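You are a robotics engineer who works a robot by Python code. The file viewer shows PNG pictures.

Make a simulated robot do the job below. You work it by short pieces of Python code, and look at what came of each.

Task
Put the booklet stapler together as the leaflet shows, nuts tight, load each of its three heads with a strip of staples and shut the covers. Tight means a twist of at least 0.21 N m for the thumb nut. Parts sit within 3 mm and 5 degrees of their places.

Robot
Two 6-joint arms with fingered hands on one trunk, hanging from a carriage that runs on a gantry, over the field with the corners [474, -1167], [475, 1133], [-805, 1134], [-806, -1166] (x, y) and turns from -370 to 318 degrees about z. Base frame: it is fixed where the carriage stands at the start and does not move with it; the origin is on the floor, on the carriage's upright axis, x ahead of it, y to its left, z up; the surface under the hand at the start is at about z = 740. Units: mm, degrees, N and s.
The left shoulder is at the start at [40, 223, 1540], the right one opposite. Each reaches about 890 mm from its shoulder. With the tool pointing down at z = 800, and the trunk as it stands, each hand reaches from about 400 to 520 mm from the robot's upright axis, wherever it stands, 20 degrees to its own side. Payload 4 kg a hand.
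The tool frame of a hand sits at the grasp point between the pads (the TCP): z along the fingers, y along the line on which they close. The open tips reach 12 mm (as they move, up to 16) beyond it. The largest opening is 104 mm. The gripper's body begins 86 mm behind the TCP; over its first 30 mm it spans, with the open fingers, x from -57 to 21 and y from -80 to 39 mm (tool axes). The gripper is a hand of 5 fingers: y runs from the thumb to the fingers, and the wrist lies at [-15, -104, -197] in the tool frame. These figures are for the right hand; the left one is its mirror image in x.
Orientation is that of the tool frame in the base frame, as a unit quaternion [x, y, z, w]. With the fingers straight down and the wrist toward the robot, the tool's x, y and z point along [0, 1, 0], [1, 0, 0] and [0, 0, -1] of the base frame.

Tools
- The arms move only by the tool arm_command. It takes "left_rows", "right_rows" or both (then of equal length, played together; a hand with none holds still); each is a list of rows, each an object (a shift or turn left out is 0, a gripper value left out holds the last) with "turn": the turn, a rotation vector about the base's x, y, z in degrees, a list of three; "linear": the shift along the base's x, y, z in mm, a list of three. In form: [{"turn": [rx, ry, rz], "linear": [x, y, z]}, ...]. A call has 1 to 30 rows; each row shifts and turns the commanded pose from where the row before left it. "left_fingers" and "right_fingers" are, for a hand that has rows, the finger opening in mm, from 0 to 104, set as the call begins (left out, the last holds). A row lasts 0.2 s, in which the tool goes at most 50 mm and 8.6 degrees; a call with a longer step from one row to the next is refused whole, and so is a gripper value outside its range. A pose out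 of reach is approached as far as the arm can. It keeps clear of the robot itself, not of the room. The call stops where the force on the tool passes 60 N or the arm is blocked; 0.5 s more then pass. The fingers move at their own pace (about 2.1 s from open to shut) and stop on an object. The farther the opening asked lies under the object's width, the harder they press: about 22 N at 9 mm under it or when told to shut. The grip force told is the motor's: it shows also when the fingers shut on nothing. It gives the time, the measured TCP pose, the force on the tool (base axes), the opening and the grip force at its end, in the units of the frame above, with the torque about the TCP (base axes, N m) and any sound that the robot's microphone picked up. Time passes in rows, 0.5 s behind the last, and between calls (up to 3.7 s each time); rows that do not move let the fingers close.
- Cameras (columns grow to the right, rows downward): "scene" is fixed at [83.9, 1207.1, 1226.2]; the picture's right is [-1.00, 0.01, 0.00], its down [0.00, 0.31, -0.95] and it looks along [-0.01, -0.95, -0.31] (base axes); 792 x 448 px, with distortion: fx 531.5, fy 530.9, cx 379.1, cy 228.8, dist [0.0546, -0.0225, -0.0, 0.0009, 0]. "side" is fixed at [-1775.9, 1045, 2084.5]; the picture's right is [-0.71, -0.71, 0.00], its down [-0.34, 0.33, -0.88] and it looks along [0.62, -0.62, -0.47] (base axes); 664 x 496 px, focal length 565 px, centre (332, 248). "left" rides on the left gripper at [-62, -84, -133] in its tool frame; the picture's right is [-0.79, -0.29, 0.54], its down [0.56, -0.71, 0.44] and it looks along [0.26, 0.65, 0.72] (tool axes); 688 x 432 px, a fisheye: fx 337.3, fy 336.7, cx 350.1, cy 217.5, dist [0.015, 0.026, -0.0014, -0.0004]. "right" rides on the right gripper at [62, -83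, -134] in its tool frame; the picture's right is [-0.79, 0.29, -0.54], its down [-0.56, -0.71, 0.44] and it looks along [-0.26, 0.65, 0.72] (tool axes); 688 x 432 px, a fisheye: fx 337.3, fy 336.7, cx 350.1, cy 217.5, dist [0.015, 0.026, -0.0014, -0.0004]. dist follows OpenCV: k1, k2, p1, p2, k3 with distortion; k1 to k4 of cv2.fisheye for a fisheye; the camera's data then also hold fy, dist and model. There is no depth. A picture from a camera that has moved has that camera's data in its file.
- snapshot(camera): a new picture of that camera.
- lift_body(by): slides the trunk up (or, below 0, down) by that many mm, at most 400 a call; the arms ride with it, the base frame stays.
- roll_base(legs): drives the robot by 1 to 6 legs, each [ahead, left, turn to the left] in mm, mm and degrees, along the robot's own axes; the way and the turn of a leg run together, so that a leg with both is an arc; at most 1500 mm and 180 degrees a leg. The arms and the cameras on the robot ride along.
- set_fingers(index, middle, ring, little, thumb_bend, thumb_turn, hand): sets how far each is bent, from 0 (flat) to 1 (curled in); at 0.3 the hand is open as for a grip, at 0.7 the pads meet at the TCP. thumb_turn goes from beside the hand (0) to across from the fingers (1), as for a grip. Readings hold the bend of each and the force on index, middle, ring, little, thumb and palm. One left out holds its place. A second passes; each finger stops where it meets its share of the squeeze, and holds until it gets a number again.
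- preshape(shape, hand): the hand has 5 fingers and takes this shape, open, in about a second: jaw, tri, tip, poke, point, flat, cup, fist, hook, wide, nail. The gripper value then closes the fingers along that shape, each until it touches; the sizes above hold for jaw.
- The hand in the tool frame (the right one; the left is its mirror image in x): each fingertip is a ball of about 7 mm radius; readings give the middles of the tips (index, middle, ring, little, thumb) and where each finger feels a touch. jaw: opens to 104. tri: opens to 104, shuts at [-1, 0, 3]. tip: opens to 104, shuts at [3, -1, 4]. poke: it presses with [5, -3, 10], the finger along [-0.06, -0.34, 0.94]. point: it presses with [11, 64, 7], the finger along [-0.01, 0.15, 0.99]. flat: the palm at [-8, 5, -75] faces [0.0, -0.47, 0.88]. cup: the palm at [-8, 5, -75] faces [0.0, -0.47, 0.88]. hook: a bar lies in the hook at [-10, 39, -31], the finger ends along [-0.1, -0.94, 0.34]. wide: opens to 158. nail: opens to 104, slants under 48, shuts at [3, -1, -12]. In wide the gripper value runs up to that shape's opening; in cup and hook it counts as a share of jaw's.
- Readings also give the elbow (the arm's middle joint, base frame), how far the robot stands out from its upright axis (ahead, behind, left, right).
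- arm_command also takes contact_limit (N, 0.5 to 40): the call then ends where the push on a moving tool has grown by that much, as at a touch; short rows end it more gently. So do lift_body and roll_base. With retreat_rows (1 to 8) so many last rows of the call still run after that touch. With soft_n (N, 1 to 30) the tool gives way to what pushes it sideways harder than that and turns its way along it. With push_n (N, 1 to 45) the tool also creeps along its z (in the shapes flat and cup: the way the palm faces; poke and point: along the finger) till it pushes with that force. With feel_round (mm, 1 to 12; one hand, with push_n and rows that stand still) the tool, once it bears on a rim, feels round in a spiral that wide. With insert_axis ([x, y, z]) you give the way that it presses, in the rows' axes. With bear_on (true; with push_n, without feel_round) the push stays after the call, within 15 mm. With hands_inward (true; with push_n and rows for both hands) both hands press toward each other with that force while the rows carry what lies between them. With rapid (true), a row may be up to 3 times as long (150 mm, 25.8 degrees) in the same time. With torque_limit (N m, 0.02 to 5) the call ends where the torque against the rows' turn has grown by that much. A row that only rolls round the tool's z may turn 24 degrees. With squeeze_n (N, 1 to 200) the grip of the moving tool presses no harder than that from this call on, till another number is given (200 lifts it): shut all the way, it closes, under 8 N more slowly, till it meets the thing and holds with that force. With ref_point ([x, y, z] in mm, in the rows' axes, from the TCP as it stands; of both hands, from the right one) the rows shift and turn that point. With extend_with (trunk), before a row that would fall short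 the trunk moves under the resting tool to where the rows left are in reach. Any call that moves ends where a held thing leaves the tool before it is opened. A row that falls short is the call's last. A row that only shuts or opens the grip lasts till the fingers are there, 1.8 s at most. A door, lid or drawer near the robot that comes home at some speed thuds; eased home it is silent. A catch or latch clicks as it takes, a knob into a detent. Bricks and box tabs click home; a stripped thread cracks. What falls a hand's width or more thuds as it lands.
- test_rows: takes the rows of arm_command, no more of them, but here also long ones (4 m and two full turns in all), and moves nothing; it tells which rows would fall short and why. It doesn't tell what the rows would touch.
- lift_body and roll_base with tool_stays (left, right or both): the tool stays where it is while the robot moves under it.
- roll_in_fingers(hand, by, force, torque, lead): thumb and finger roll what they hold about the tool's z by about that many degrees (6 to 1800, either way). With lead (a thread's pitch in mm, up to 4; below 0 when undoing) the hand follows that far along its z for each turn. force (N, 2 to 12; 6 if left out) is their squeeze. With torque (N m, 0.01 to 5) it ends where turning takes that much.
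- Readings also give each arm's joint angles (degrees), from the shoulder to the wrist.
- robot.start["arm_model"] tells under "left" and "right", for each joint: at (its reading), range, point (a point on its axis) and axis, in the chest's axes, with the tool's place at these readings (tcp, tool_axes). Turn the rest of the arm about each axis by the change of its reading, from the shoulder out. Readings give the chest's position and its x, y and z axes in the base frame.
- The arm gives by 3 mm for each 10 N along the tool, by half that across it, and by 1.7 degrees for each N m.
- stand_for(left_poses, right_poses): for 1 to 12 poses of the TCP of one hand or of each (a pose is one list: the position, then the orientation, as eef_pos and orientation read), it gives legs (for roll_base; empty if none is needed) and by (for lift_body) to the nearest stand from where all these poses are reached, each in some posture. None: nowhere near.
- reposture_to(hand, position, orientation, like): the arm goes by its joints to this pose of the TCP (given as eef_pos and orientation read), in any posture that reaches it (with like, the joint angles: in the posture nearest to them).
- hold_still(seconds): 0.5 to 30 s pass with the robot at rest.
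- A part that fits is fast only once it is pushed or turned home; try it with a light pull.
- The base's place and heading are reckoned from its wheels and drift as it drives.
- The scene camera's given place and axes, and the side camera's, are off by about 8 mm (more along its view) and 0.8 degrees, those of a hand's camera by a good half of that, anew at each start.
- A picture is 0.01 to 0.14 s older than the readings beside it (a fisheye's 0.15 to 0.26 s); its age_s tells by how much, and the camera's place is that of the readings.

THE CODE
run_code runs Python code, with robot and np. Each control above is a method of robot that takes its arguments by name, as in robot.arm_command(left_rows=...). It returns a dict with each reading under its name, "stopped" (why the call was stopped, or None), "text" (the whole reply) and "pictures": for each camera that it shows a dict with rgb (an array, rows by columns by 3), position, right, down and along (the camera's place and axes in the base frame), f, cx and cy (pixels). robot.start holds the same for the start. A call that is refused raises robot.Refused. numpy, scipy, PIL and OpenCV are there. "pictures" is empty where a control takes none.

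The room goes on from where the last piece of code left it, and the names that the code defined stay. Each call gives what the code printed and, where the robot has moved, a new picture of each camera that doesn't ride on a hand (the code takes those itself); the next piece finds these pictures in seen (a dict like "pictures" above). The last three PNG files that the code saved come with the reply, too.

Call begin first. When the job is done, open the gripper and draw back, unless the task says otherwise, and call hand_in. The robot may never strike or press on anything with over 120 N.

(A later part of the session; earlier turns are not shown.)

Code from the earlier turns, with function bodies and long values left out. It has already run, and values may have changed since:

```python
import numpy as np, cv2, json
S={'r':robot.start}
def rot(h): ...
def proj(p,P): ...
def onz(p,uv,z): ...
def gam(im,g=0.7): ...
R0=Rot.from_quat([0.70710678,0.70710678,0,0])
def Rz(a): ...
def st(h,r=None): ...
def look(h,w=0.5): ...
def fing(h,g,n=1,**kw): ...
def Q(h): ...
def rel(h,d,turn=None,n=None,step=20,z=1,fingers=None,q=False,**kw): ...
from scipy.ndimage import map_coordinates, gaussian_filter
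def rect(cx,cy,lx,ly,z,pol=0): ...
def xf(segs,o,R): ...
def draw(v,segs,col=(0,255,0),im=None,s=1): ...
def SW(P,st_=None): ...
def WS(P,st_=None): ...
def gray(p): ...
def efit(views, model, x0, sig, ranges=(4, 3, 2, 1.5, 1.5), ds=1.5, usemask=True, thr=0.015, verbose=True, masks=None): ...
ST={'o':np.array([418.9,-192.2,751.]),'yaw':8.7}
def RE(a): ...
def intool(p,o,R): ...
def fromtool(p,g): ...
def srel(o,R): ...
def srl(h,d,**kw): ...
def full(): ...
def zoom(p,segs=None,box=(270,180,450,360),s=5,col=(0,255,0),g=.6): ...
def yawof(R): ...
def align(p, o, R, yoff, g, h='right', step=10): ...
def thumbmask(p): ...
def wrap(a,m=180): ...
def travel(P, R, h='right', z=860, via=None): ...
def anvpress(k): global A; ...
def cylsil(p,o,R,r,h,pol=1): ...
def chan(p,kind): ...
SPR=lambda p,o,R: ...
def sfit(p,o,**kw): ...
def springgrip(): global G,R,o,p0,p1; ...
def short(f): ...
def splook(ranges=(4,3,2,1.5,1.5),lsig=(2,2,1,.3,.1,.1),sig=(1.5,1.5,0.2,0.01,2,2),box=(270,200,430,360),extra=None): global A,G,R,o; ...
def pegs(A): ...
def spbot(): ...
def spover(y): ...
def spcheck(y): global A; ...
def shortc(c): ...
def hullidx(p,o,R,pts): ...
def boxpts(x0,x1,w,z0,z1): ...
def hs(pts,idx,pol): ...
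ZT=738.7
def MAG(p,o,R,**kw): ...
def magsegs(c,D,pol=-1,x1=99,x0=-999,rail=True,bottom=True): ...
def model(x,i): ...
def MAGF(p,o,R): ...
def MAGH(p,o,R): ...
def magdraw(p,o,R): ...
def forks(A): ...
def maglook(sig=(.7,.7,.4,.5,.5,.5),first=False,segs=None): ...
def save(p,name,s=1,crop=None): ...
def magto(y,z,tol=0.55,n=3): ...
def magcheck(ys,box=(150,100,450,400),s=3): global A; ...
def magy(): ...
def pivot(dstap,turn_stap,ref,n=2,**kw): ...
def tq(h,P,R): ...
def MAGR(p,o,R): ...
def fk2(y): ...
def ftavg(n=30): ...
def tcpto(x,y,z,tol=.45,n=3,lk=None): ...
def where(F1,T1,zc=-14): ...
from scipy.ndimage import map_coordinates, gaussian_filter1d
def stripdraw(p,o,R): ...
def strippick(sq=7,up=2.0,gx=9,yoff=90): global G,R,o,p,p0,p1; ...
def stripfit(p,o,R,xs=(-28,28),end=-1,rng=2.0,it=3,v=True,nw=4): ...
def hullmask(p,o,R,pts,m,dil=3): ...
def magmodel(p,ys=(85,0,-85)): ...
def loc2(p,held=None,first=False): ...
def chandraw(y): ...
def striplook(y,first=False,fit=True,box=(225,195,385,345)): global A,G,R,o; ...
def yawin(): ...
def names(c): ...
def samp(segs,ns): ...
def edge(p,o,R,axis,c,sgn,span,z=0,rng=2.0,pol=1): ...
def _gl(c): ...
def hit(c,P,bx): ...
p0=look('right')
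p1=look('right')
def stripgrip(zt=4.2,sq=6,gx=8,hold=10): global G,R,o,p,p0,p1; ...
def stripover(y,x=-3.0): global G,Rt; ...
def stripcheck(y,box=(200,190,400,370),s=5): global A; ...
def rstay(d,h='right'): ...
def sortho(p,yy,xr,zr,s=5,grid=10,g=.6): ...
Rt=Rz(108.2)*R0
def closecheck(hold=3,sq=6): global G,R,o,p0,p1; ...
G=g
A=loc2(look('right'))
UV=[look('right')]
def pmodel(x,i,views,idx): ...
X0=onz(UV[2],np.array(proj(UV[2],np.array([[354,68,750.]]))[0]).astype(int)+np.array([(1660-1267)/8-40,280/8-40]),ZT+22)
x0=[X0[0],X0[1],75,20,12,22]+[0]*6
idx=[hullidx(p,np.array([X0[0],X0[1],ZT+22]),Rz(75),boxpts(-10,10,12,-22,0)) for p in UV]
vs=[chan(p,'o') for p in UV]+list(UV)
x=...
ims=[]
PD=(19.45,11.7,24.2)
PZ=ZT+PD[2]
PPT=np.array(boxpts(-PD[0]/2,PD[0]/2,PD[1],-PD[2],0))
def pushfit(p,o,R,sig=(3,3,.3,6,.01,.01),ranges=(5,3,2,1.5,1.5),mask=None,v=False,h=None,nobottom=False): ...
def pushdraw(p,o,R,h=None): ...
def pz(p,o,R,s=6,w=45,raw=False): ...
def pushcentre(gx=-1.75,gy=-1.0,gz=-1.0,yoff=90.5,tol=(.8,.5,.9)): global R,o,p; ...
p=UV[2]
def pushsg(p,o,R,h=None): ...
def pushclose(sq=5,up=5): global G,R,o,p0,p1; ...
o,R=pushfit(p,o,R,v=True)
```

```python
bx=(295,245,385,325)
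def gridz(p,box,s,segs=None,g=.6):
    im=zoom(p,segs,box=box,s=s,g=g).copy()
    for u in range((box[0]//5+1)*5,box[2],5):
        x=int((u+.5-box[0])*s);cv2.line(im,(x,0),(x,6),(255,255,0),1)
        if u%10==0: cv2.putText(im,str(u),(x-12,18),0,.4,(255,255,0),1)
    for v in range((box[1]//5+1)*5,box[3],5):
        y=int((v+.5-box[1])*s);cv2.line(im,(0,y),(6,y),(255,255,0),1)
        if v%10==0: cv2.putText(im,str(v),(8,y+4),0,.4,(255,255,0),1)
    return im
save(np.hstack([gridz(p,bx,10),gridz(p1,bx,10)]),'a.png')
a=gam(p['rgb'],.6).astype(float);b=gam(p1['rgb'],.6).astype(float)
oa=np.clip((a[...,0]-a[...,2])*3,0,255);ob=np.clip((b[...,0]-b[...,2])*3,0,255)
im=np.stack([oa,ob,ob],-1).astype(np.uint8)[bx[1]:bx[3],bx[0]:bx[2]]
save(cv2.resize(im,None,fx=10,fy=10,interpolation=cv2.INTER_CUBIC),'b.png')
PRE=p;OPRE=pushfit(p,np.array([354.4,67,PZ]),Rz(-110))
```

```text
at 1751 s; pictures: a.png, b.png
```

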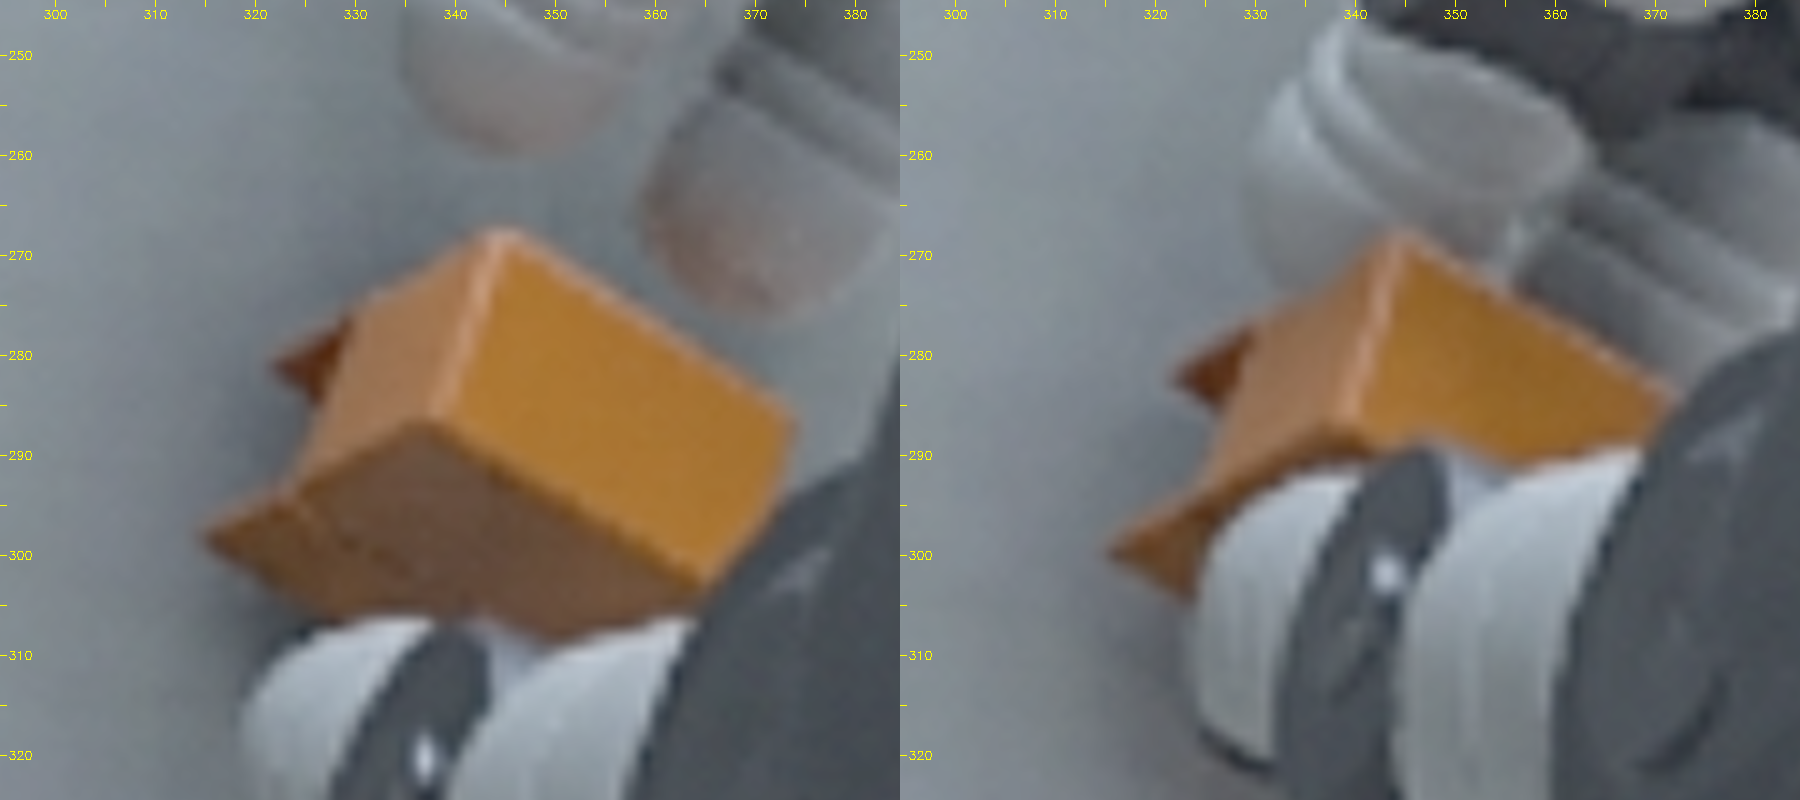

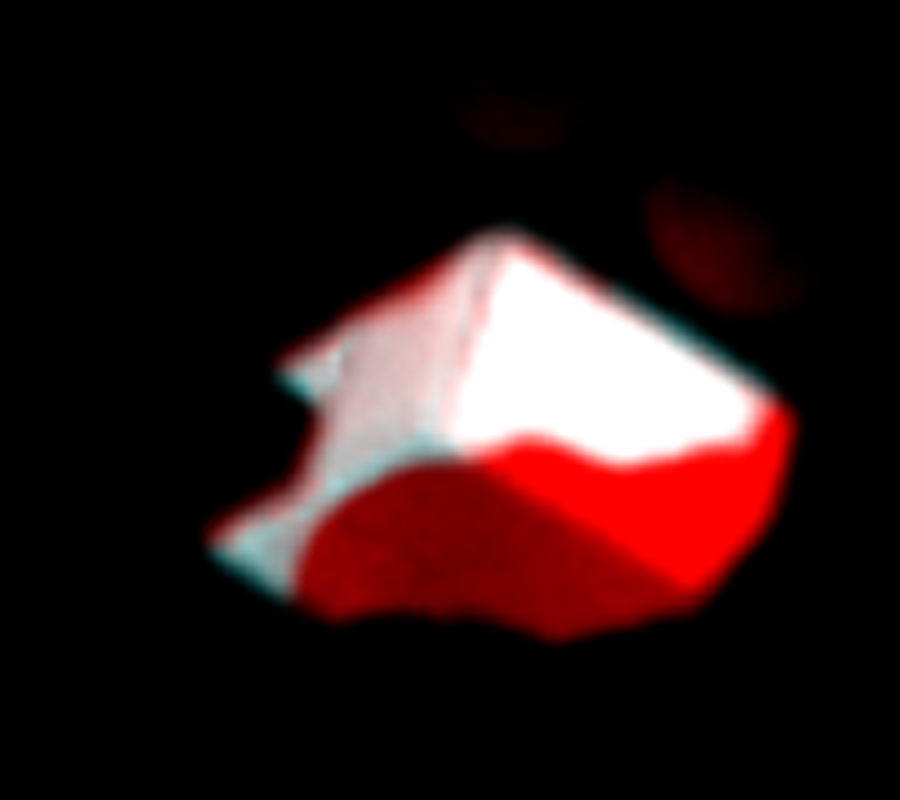

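```python
def chroma(p):
    q=dict(p);im=gaussian_filter(p['rgb'].astype(float),(.6,.6,0));q['g']=(im[...,0]-im[...,2])/(im[...,0]+im[...,2]+25);return q
hx,hy,HH=PD[0]/2,PD[1]/2,PD[2]
E0=[[((-hx,hy,-2),(-hx,hy,-HH+1.5),0),((-hx+1,hy,0),(hx-3,hy,0),0),((-hx,-hy+1.6,-15.5),(-hx,-.5,-15.5),0),((-hx,-hy+.8,-17),(-hx,-hy+.8,-HH+.5),0),
     ((-hx+.3,-hy,-HH),(-hx+4.5,-hy,-HH),0),((-hx+.3,hy-.8,-HH),(-hx+2.6,hy-.8,-HH),0)],
    [((-hx,-hy+.5,-1.5),(-hx,-hy+.5,-13),0)],
    [((-hx+.5,-hy+1.5,0),(-hx+.5,hy-1.5,0),0)]]
def pchans(p): return [chroma(p),p,chan(p,'o')]
def calib_edges(p,o,R):
    c=R.inv().apply(p['position']-o);out=[]
    for v,es in zip(pchans(p),E0):
        new=[]
        for a,b,_ in es:
            a=np.array(a,float);b=np.array(b,float);n=np.cross(b-a,c-a);n/=np.linalg.norm(n)
            best=None
            x=efit([v],lambda x,i:xf([(a+n*(x[0]-x[1]),b+n*(x[0]+x[1]),0)],o,R),[0,0],[1,.15],ranges=(2,1.5,1.5),ds=.4,masks=[full()],verbose=False,thr=.01)
            a2,b2=a+n*(x[0]-x[1]),b+n*(x[0]+x[1]);m=(a2+b2)/2
            uv=proj(p,o+R.apply(np.array([m,m+.1*(b2-a2)/np.linalg.norm(b2-a2)])));tt=uv[1]-uv[0];tt/=np.linalg.norm(tt);nn=np.array([tt[1],-tt[0]])
            f=lambda q: map_coordinates(gray(v),[[q[1]],[q[0]]],order=1)[0]
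            pol=int(np.sign(f(uv[0]+nn)-f(uv[0]-nn)));new.append((a2,b2,pol));print(x.round(2),pol,end='; ')
        out.append(new)
    print();return out
EP=calib_edges(PRE,*OPRE)
def gpush(p,o,R,sig=(1.5,1.5,.1,4,4,4),ranges=(3,2,1.5,1.2),v=False):
    x=efit(pchans(p),lambda x,i:xf(EP[i],o+x[:3],RE(x[3:6])*R),np.zeros(6),sig,ranges=ranges,ds=.4,masks=[full()]*3,verbose=v,thr=.012)
    return o+x[:3],RE(x[3:6])*R
Gpre=intool(PRE,*OPRE)
for q in (PRE,p0,p1):
    o,R=gpush(q,*fromtool(q,Gpre),v=True);print(intool(q,o,R)[0],R.as_euler('ZYX',degrees=True),'foot',intool(q,o+R.apply([0,0,-HH]),R)[0])
G=intool(p1,o,R)
save(np.hstack([gridz(PRE,bx,10,xf(sum(EP,[]),*OPRE)),gridz(p1,bx,10,xf(sum(EP,[]),o,R))]),'a.png')
```

```text
[-0.12 -0.18] 1; [ 0.27 -0.14] -1; [ 0.48 -0.05] -1; [-0.43  0.06] 1; [-0.23 -0.01] 1; [-0.54 -0.01] 1; [-0.26 -0.05] -1; [ 0.44 -0.05] -1; 
efit n [123, 27, 19] of [123, 27, 20] med px 0.10 x [ 0.03  0.   -0.    0.09  0.05 -0.17] sd [0.09 0.1  0.1  0.4  0.36 0.42]
[-2.16 -0.78 -1.48] [-110.13   -0.18    0.01] foot [-2.22 -0.71 22.72]
efit n [123, 27, 20] of [123, 27, 20] med px 0.10 x [-0.32 -0.17  0.    0.52  0.13 -0.74] sd [0.09 0.1  0.1  0.4  0.35 0.43]
[-2.44 -1.05 -1.48] [-109.7    -0.74    0.13] foot [-2.74 -0.92 22.72]
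efit n [123, 27, 19] of [123, 27, 20] med px 0.11 x [-0.28 -0.35 -0.    0.2   0.42 -0.42] sd [0.09 0.1  0.1  0.41 0.36 0.44]
[-2.59 -0.95 -1.48] [-110.02   -0.54   -0.25] foot [-2.81 -0.99 22.72]
at 1751 s; pictures: a.png
```

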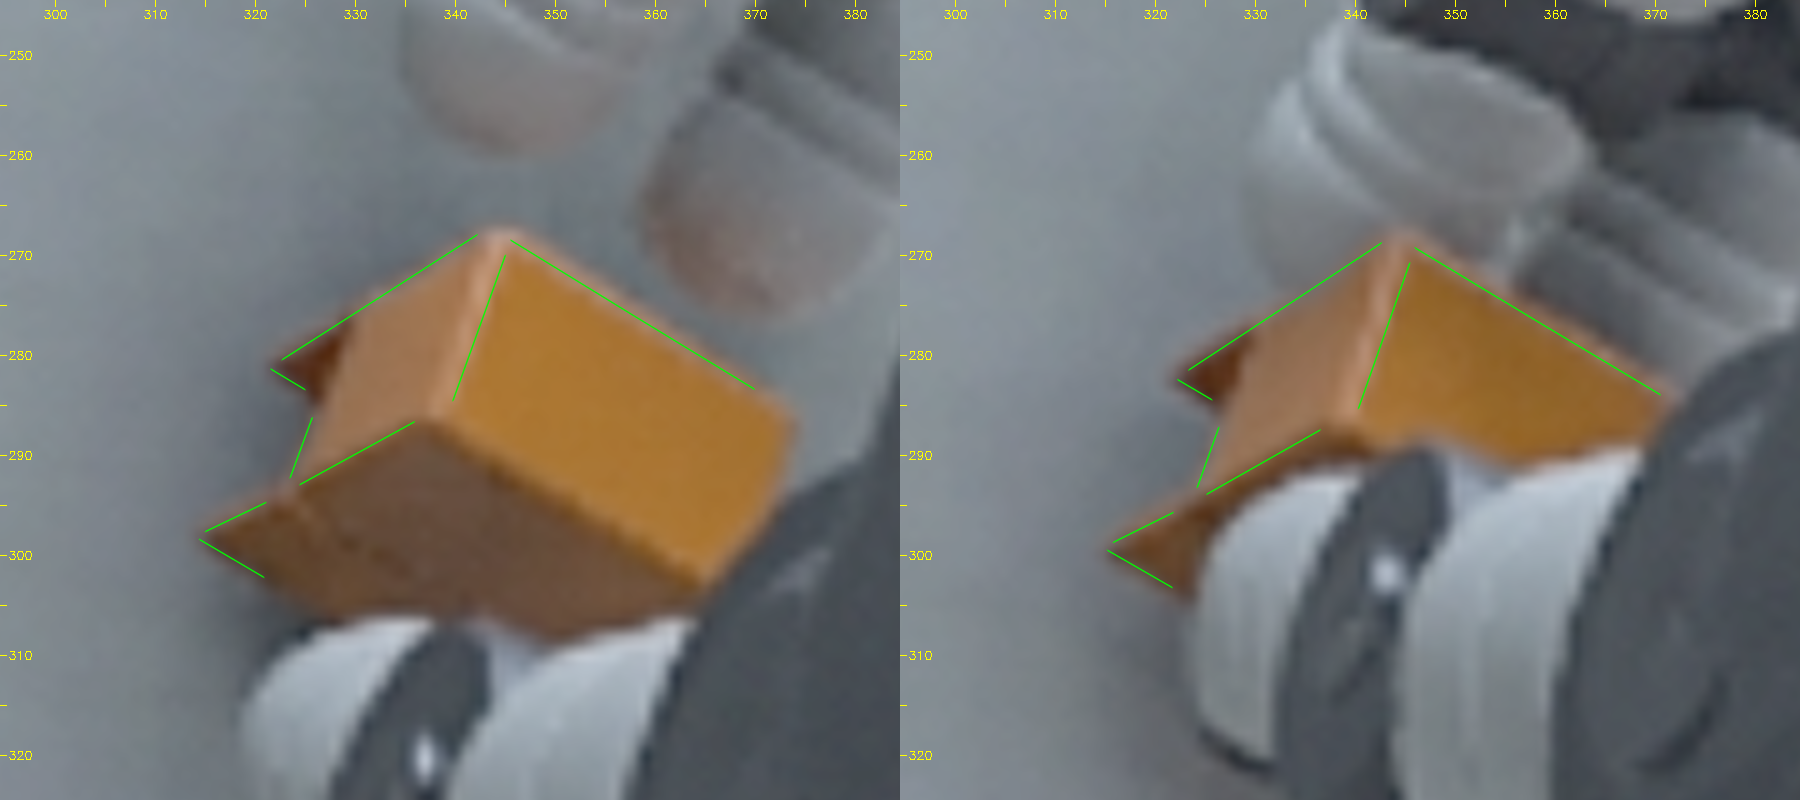

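```python
def gapdraw(y): return xf(rect(35,y,22,13.2,38.1)+rect(-6,y,60,12.54,41.3),ST['o'],Rz(8.7))
PBIG=np.array(boxpts(-11,11,14,-25,1))
def pushlook(y,first=False,box=(265,225,395,345)):
    global A,o,R,G
    p=look('right'); o,R=fromtool(p,G)
    A=loc2(p,(o,R,PBIG),first)
    o,R=gpush(A,*fromtool(A,G)); g=intool(A,o,R); ft=WS(o+R.apply([0,0,-HH]))
    print('foot',ft,'ypr',srel(o,R)[1],'in tool',g[0],'tcp',WS(A['tcp']),'corr',A['corr'][:4],'F',S['r']['right_mean force'],S['r']['right_finger forces'])
    im=cv2.resize(gam(A['rgb'],.6),None,fx=7,fy=7,interpolation=cv2.INTER_CUBIC)
    b=im[box[1]*7:box[3]*7,box[0]*7:box[2]*7].copy()
    draw(A,xf(sum(EP,[]),o,R),(0,255,0),im,7); draw(A,gapdraw(y)+chandraw(y),(255,0,0),im,7)
    save(np.hstack([im[box[1]*7:box[3]*7,box[0]*7:box[2]*7],b]),'a.png')
    return g,ft
def footcorr(ft,T,yaw=True):
    dy=-srel(o,R)[1][0] if yaw and abs(srel(o,R)[1][0])>1.2 else 0
    dR=Rz(dy);f=SW(ft);d=SW(T)+dR.apply(A['tcp']-f)-A['tcp']
    return rel('right',d,turn=dR.as_rotvec(degrees=True),step=6,q=True)
def pushover(y,x=35.0,zf=45):
    global G,Rt
    Rt=Rz(yawof(Rz(8.7)*G[1].inv()*R0.inv()))*R0
    travel(SW([x-15,y,100])-Rt.apply(G[0]),Rt)
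    g,ft=pushlook(y,first=True);G=g
    footcorr(ft,[x,y,zf+6]);g,ft=pushlook(y)
    for i in range(4):
        if abs(ft[1]-y)<.45 and abs(ft[0]-x)<.55 and abs(srel(o,R)[1][0])<1.8 and ft[2]<zf+1.5: break
        footcorr(ft,[x,y,zf]);g,ft=pushlook(y)
    G=g;return ft
rel('right',[0,0,25])
ft=pushover(85)
```

```text
right pos [356.7  70.5 791. ] rpy [ -0.03   0.16 -20.11] F [0.0, 0.6, -0.8] T [0.02, 0.0, 0.01] gap 5.0 gf 4.7 ff [3.6, 2.3, 0.0, 0.0, 5.9, 0.0] stop None
base [-64.9, 100.8, 0.2] None
base [77.4, 100.9, 0.2] None
right pos [ 422.6 -104.1  849.2] rpy [ 0.11 -0.01 98.72] F [-0.2, 0.6, 0.8] T [0.01, 0.0, -0.01] gap 5.9 gf 4.6 ff [3.3, 1.8, 0.1, 0.0, 5.2, 0.0] stop None
foot [20.66 85.08 74.95] ypr [ 3.83 -0.29 -1.58] in tool [-2.01 -0.59 -1.48] tcp [18.49 86.34 97.66] corr [-1.51 -0.03  0.64 -0.3 ] F [-0.33, 0.01, -0.21] [3.3, 1.8, 0.0, 0.1, 5.2, 0.0]
foot [34.8  84.98 52.39] ypr [ 2.05 -0.54 -1.43] in tool [-2.45 -0.2  -1.49] tcp [32.12 85.95 75.09] corr [-0.45  0.08  0.01  0.16] F [-0.05, -0.12, 0.14] [3.4, 2.1, 0.0, 0.0, 5.6, 0.1]
foot [34.68 84.29 44.67] ypr [-0.94 -1.31 -3.79] in tool [-2.08  0.07 -1.49] tcp [32.08 86.03 67.31] corr [-0.9   0.1  -0.11 -0.02] F [-0.4, 0.33, -0.01] [3.4, 2.1, 0.0, 0.0, 5.5, 0.1]
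foot [34.84 85.29 44.53] ypr [ 0.08 -1.32 -4.52] in tool [-2.02  0.37 -1.49] tcp [32.24 87.04 67.15] corr [-1.01 -0.61 -0.05  0.05] F [0.29, 0.06, -0.01] [3.6, 1.7, 0.1, 0.0, 5.4, 0.0]
at 1769 s; pictures: scene, side, a.png
```

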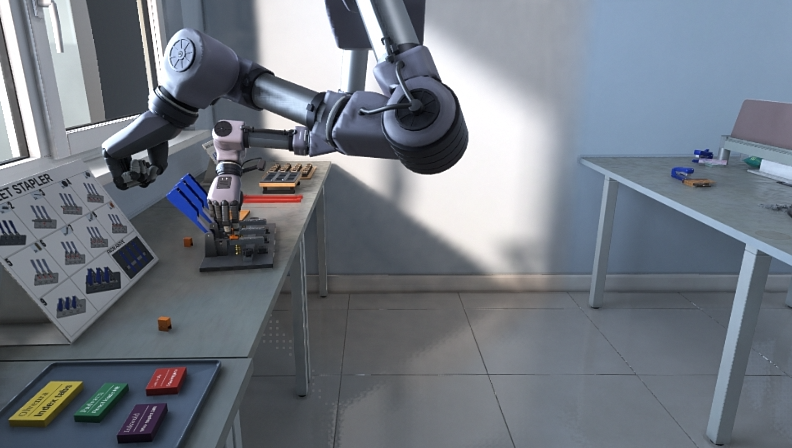

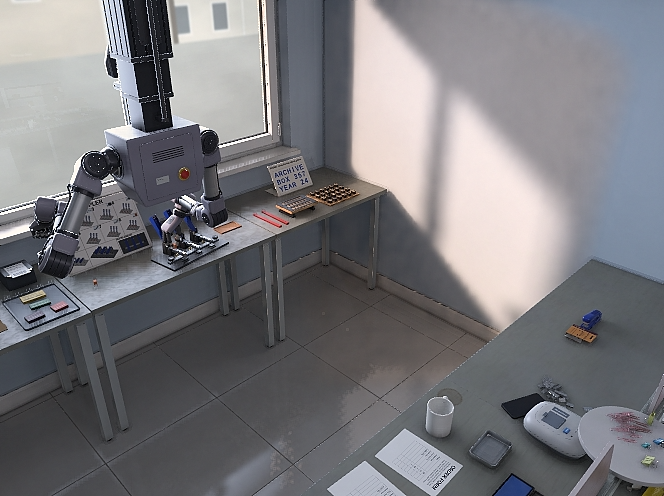

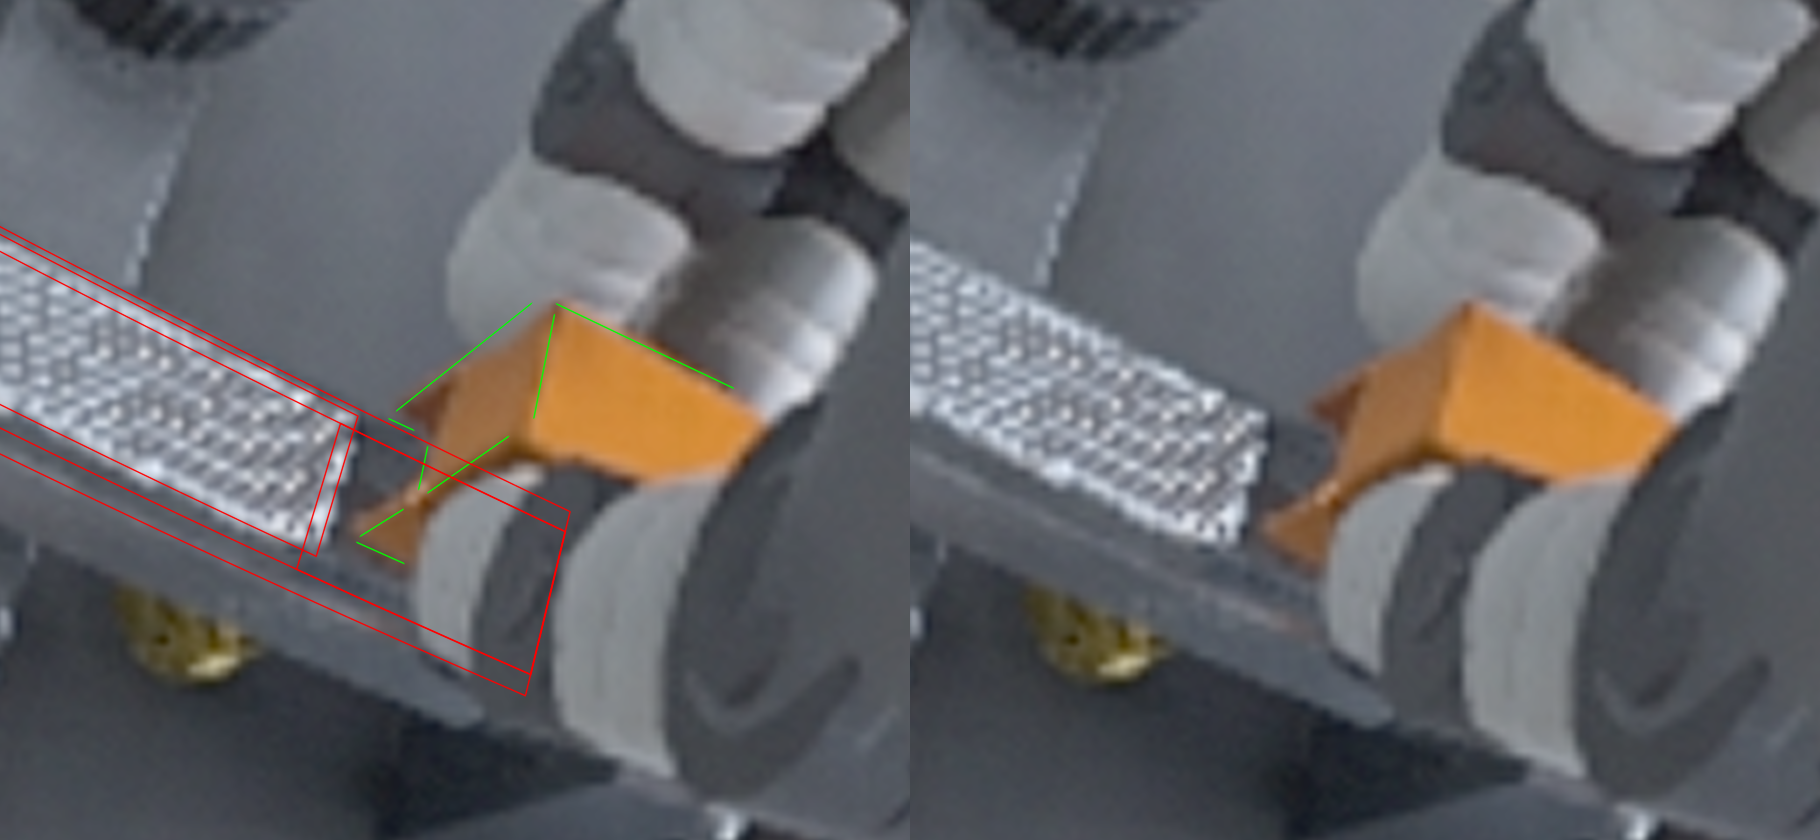

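```python
G1=intool(p1,*gpush(p1,*fromtool(p1,Gpre)))
oo,RR=fromtool(A,G1)
print('rigid foot',WS(oo+RR.apply([0,0,-HH])),srel(oo,RR)[1],p1['tips'],A['tips'])
save(np.hstack([gridz(p1,bx,10),gridz(A,bx,10)]),'a.png')
save(gridz(A,(280,255,385,345),14,xf(sum(EP,[]),oo,RR)+gapdraw(85)),'b.png')
```

```text
rigid foot [35.03 85.8  44.44] [-5.68 -0.73  0.  ] [[6.3, 10.3, 5.0], [-10.5, 11.1, 4.3], [-27.4, -4.7, -64.1], [-43.3, -8.4, -68.6], [-1.4, -13.0, 3.6]] [[6.3, 10.3, 5.0], [-10.2, 11.2, 4.5], [-27.4, -4.7, -64.1], [-43.3, -8.4, -68.6], [-0.1, -12.3, 3.4]]
at 1769 s; pictures: a.png, b.png
```

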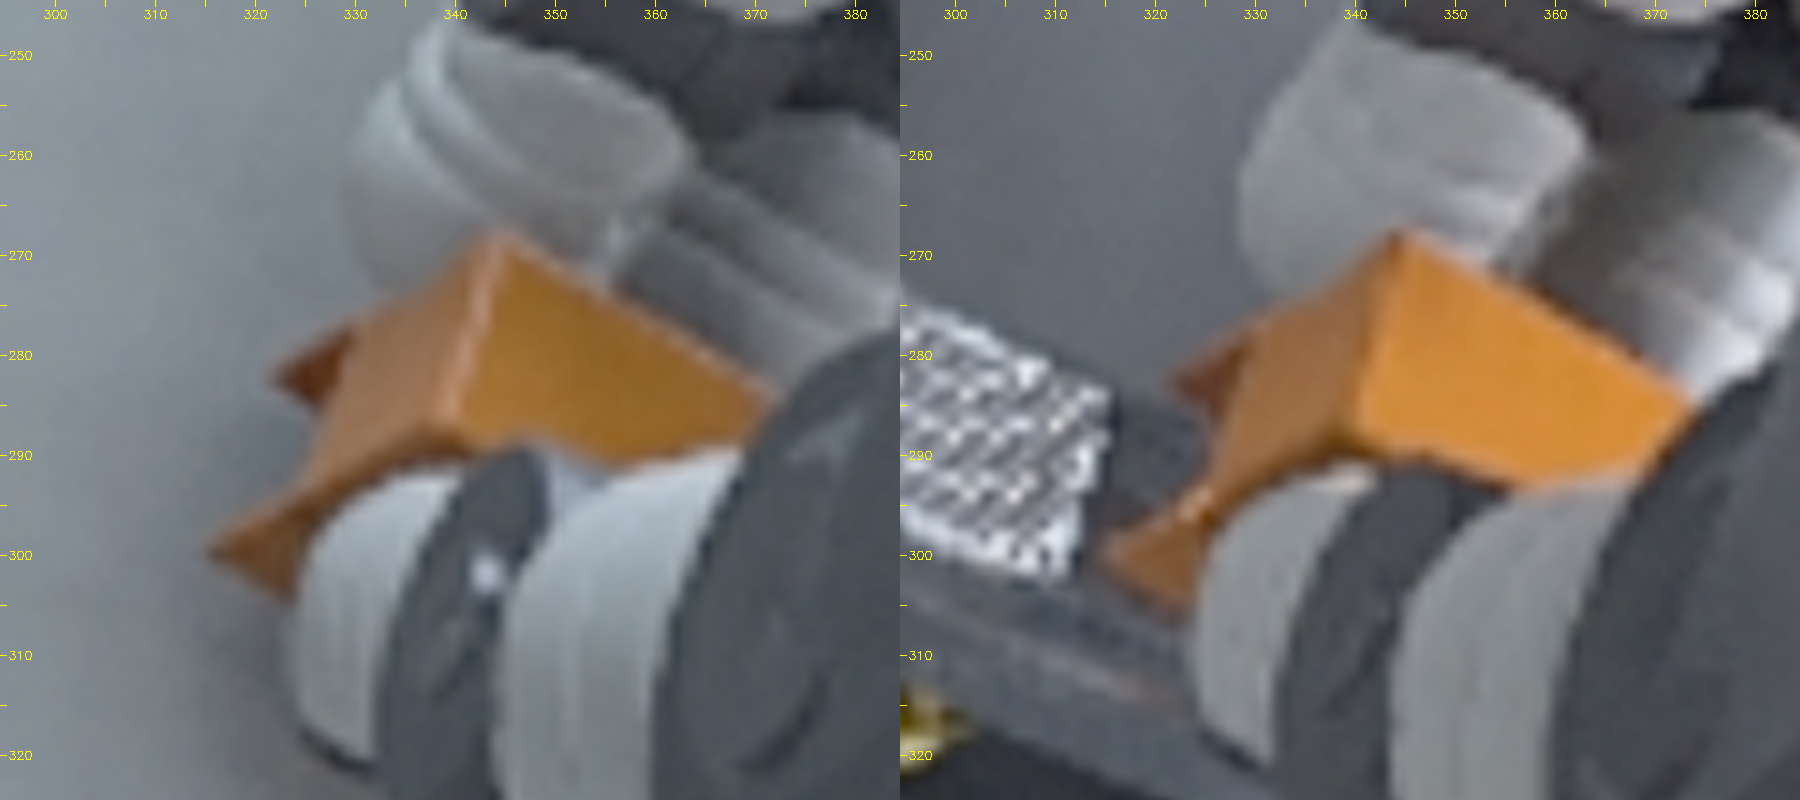

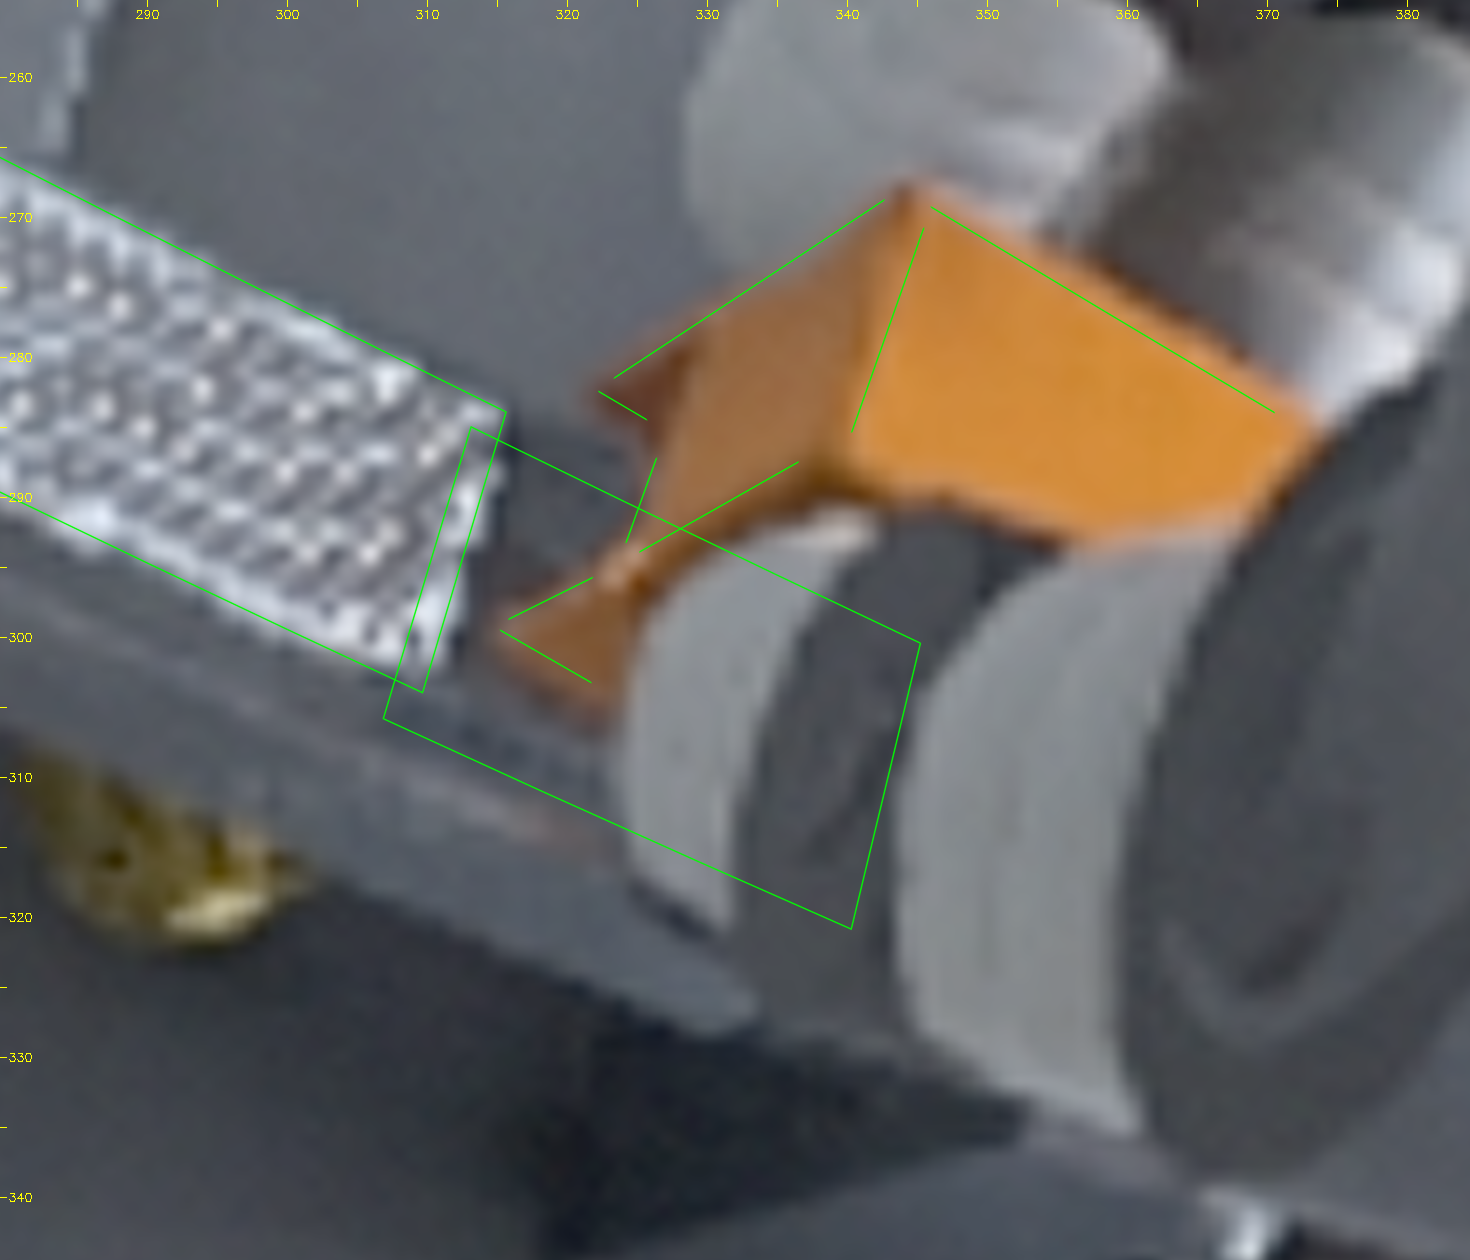

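```python
def pushlook(y,first=False,box=(275,235,390,345)):
    global A,o,R,G
    p=look('right'); o,R=fromtool(p,G)
    A=loc2(p,(o,R,PBIG),first)
    o,R=fromtool(A,G); ft=WS(o+R.apply([0,0,-HH]))
    print('foot',ft,'ypr',srel(o,R)[1],'tcp',WS(A['tcp']),'corr',A['corr'][:4],'F',S['r']['right_mean force'],S['r']['right_finger forces'])
    im=cv2.resize(gam(A['rgb'],.6),None,fx=8,fy=8,interpolation=cv2.INTER_CUBIC)
    b=im[box[1]*8:box[3]*8,box[0]*8:box[2]*8].copy()
    draw(A,xf(sum(EP,[]),o,R),(0,255,0),im,8); draw(A,gapdraw(y)+chandraw(y),(255,0,0),im,8)
    save(np.hstack([im[box[1]*8:box[3]*8,box[0]*8:box[2]*8],b]),'a.png')
    return G,ft
G=(G1[0]+np.array([0,-.25,0]),G1[1]*Rz(1.2))
def pushalign(y,x=35.0,zf=44.5,n=4):
    g,ft=pushlook(y)
    for i in range(n):
        if abs(ft[1]-y)<.45 and abs(ft[0]-x)<.55 and abs(srel(o,R)[1][0])<1.3 and ft[2]<zf+1.5: break
        footcorr(ft,[x,y,zf]);g,ft=pushlook(y)
    return ft
ft=pushalign(85)
```

```text
foot [34.98 85.52 44.47] ypr [-4.47 -0.72 -0.02] tcp [32.23 87.01 67.18] corr [-1.   -0.59 -0.08  0.04] F [0.44, 0.12, -0.09] [3.5, 1.6, 0.0, 0.0, 5.4, 0.0]
foot [35.11 84.58 45.44] ypr [-0.58 -0.79  0.02] tcp [32.23 85.86 68.15] corr [-0.77 -0.45  0.66  0.17] F [0.22, 0.05, 0.21] [3.5, 1.7, 0.0, 0.1, 5.2, 0.1]
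at 1770 s; pictures: scene, side, a.png
```

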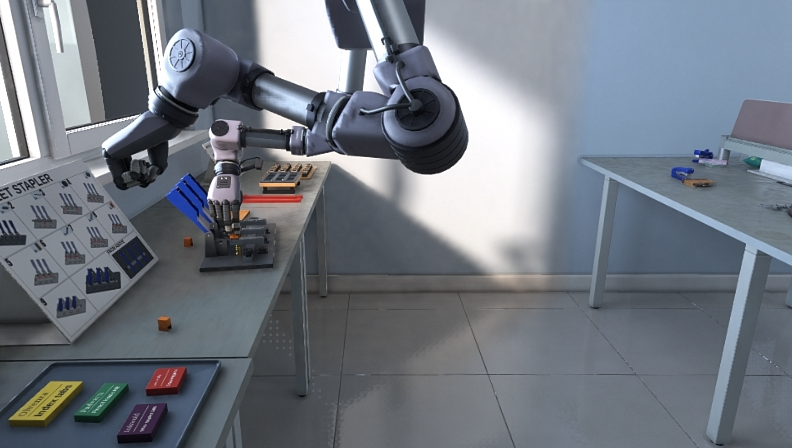

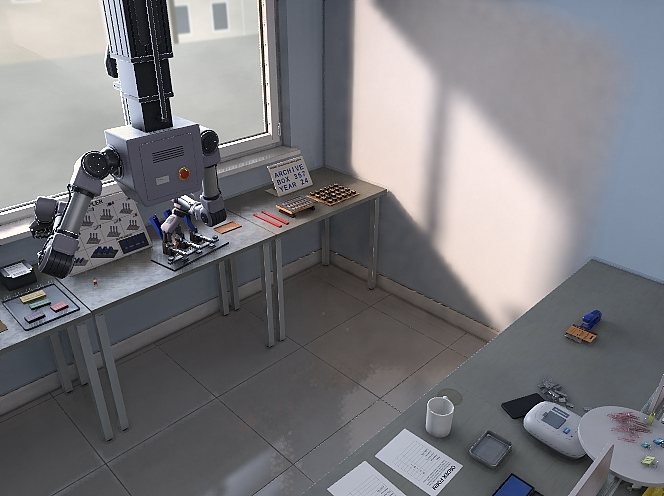

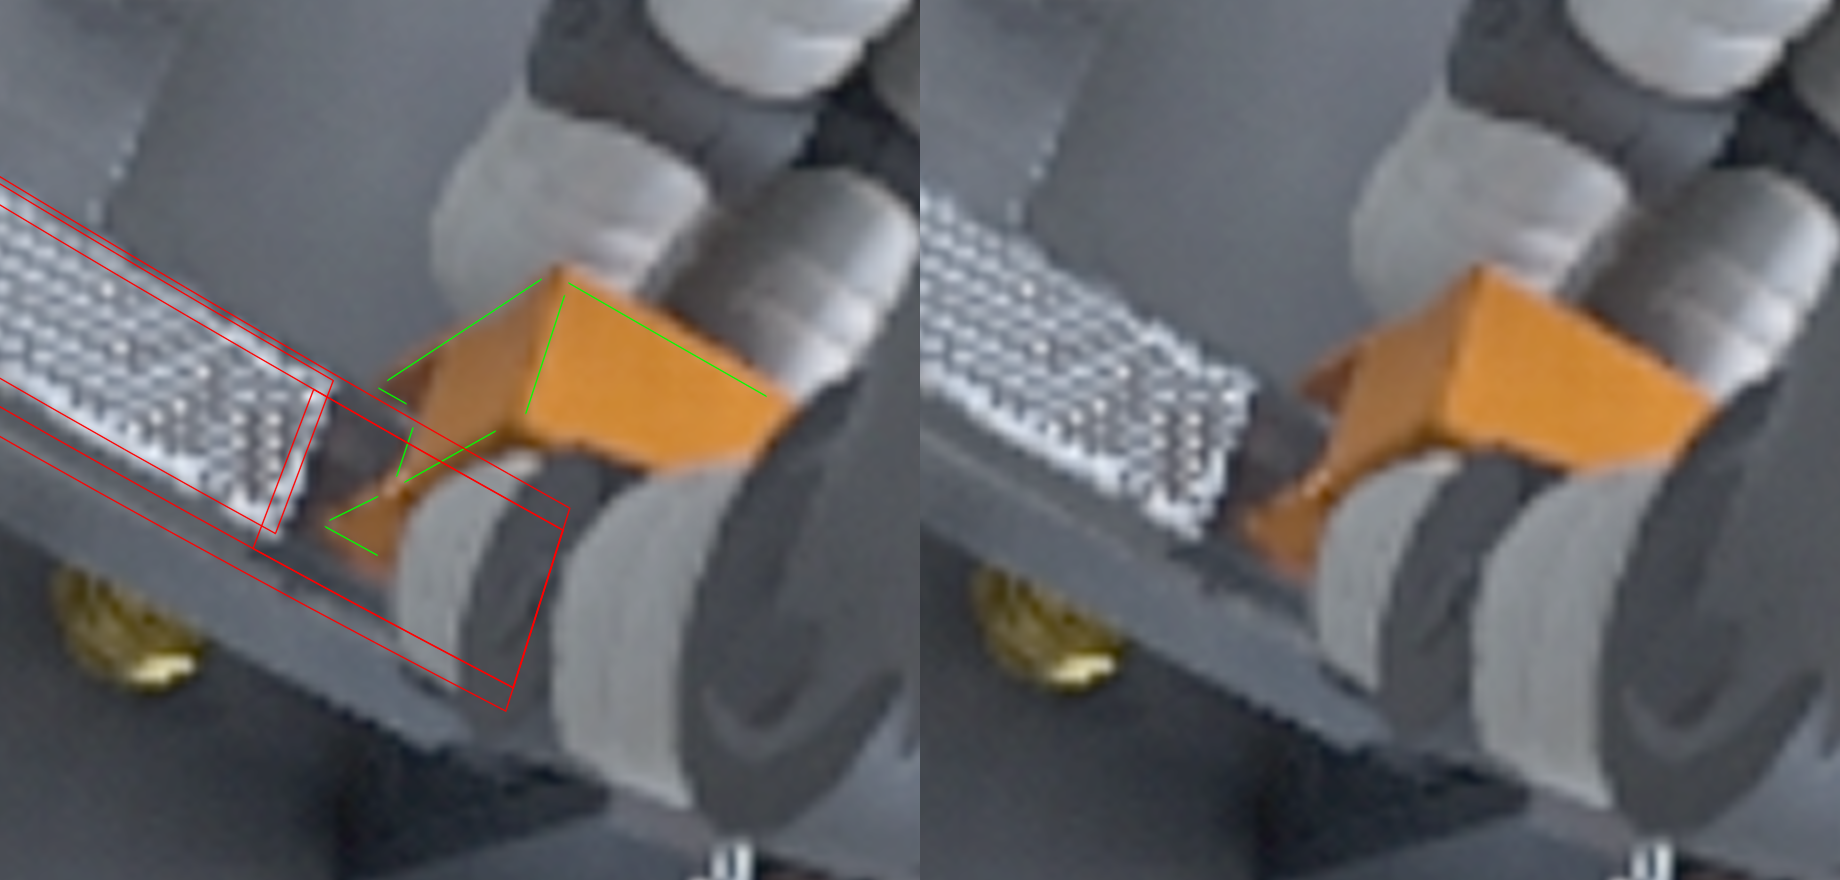

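```python
r=srl('right',[0,0.3,-19],n=19,contact_limit=1.5,z=0)
g,ft=pushlook(85)
```

```text
>> stopped in row 15 (right hand): the force on the tool changed by as much as was asked; the commanded pose now lies on the row's line, as far along as the tool got
right pos [ 436.5 -102.1  805. ] rpy [-0.12 -0.11 97.  ] F [-0.3, -1.4, -0.2] T [-0.03, 0.0, 0.02] gap 7.3 gf 5.5 ff [3.2, 1.6, 0.0, 0.0, 5.5, 0.1] stop stopped in row 15 (right hand): the force on the tool changed by as much as was asked; the commanded pose now lies on the row's line, as far along as the tool got
foot [35.26 85.26 31.78] ypr [-0.47 -0.67 -0.02] tcp [32.42 86.56 54.49] corr [-1.36 -0.47 -0.49  0.05] F [-0.17, -0.97, -0.5] [3.3, 1.6, 0.0, 0.0, 5.5, 0.0]
at 1775 s; pictures: scene, side, a.png
```

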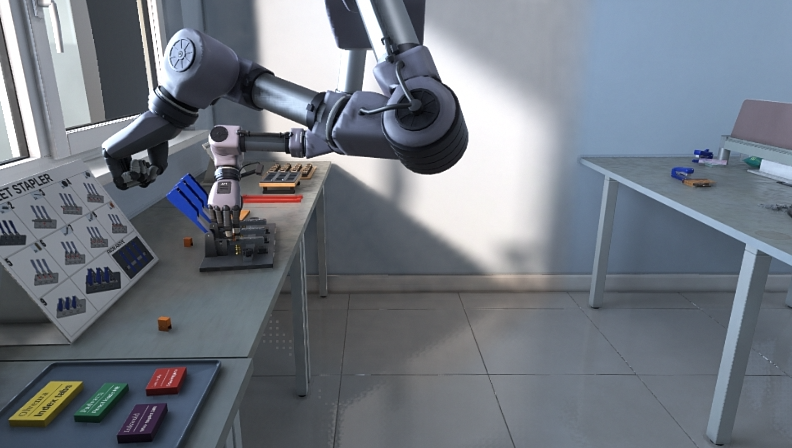

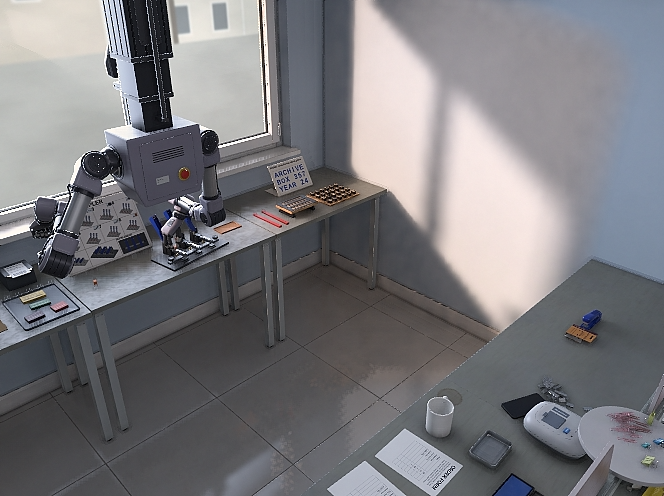

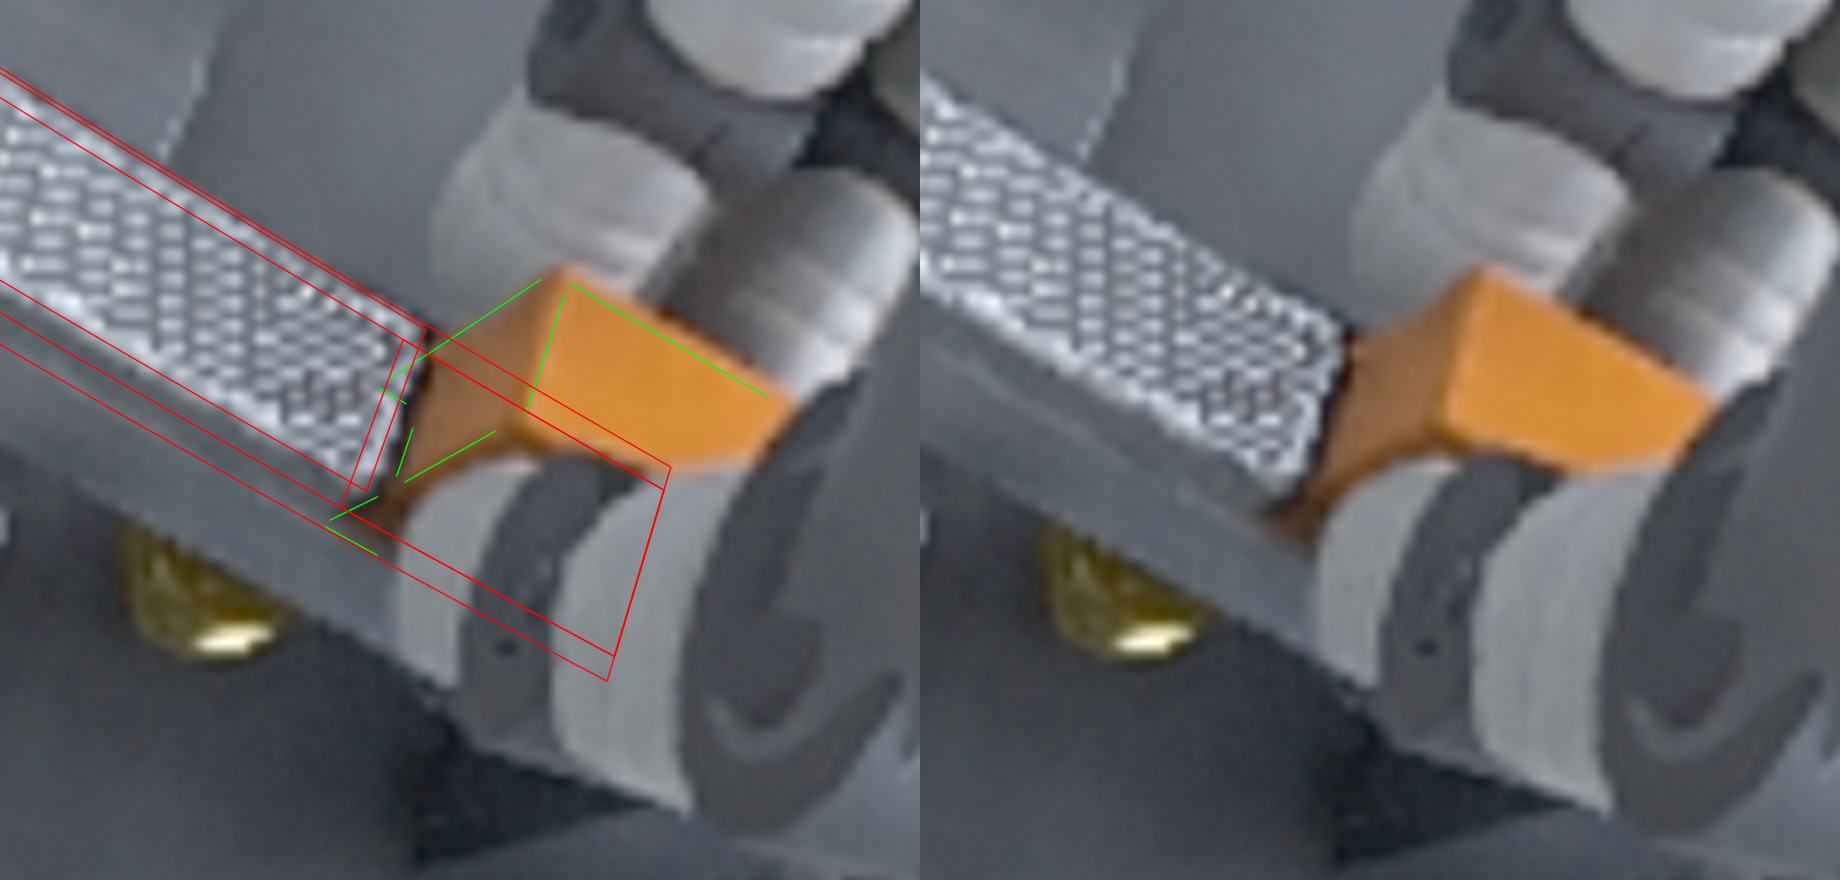

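```python
r=srl('right',[0,-0.4,-6],n=8,contact_limit=2.0,z=0)
g,ft=pushlook(85)
```

```text
>> stopped in row 6 (right hand): the force on the tool changed by as much as was asked; the commanded pose now lies on the row's line, as far along as the tool got
right pos [ 436.5 -103.   803.6] rpy [-0.12 -0.11 97.  ] F [-0.1, -0.2, 0.6] T [0.01, 0.02, 0.01] gap 7.4 gf 4.8 ff [3.8, 1.8, 0.1, 0.0, 5.6, 0.0] stop stopped in row 6 (right hand): the force on the tool changed by as much as was asked; the commanded pose now lies on the row's line, as far along as the tool got
foot [34.7  84.96 29.17] ypr [-0.52 -0.75  0.  ] tcp [31.84 86.25 51.89] corr [-0.72 -0.48  0.92  0.1 ] F [-0.19, -0.62, 0.81] [3.4, 1.7, 0.0, 0.1, 5.9, 0.0]
at 1777 s; pictures: scene, side, a.png
```

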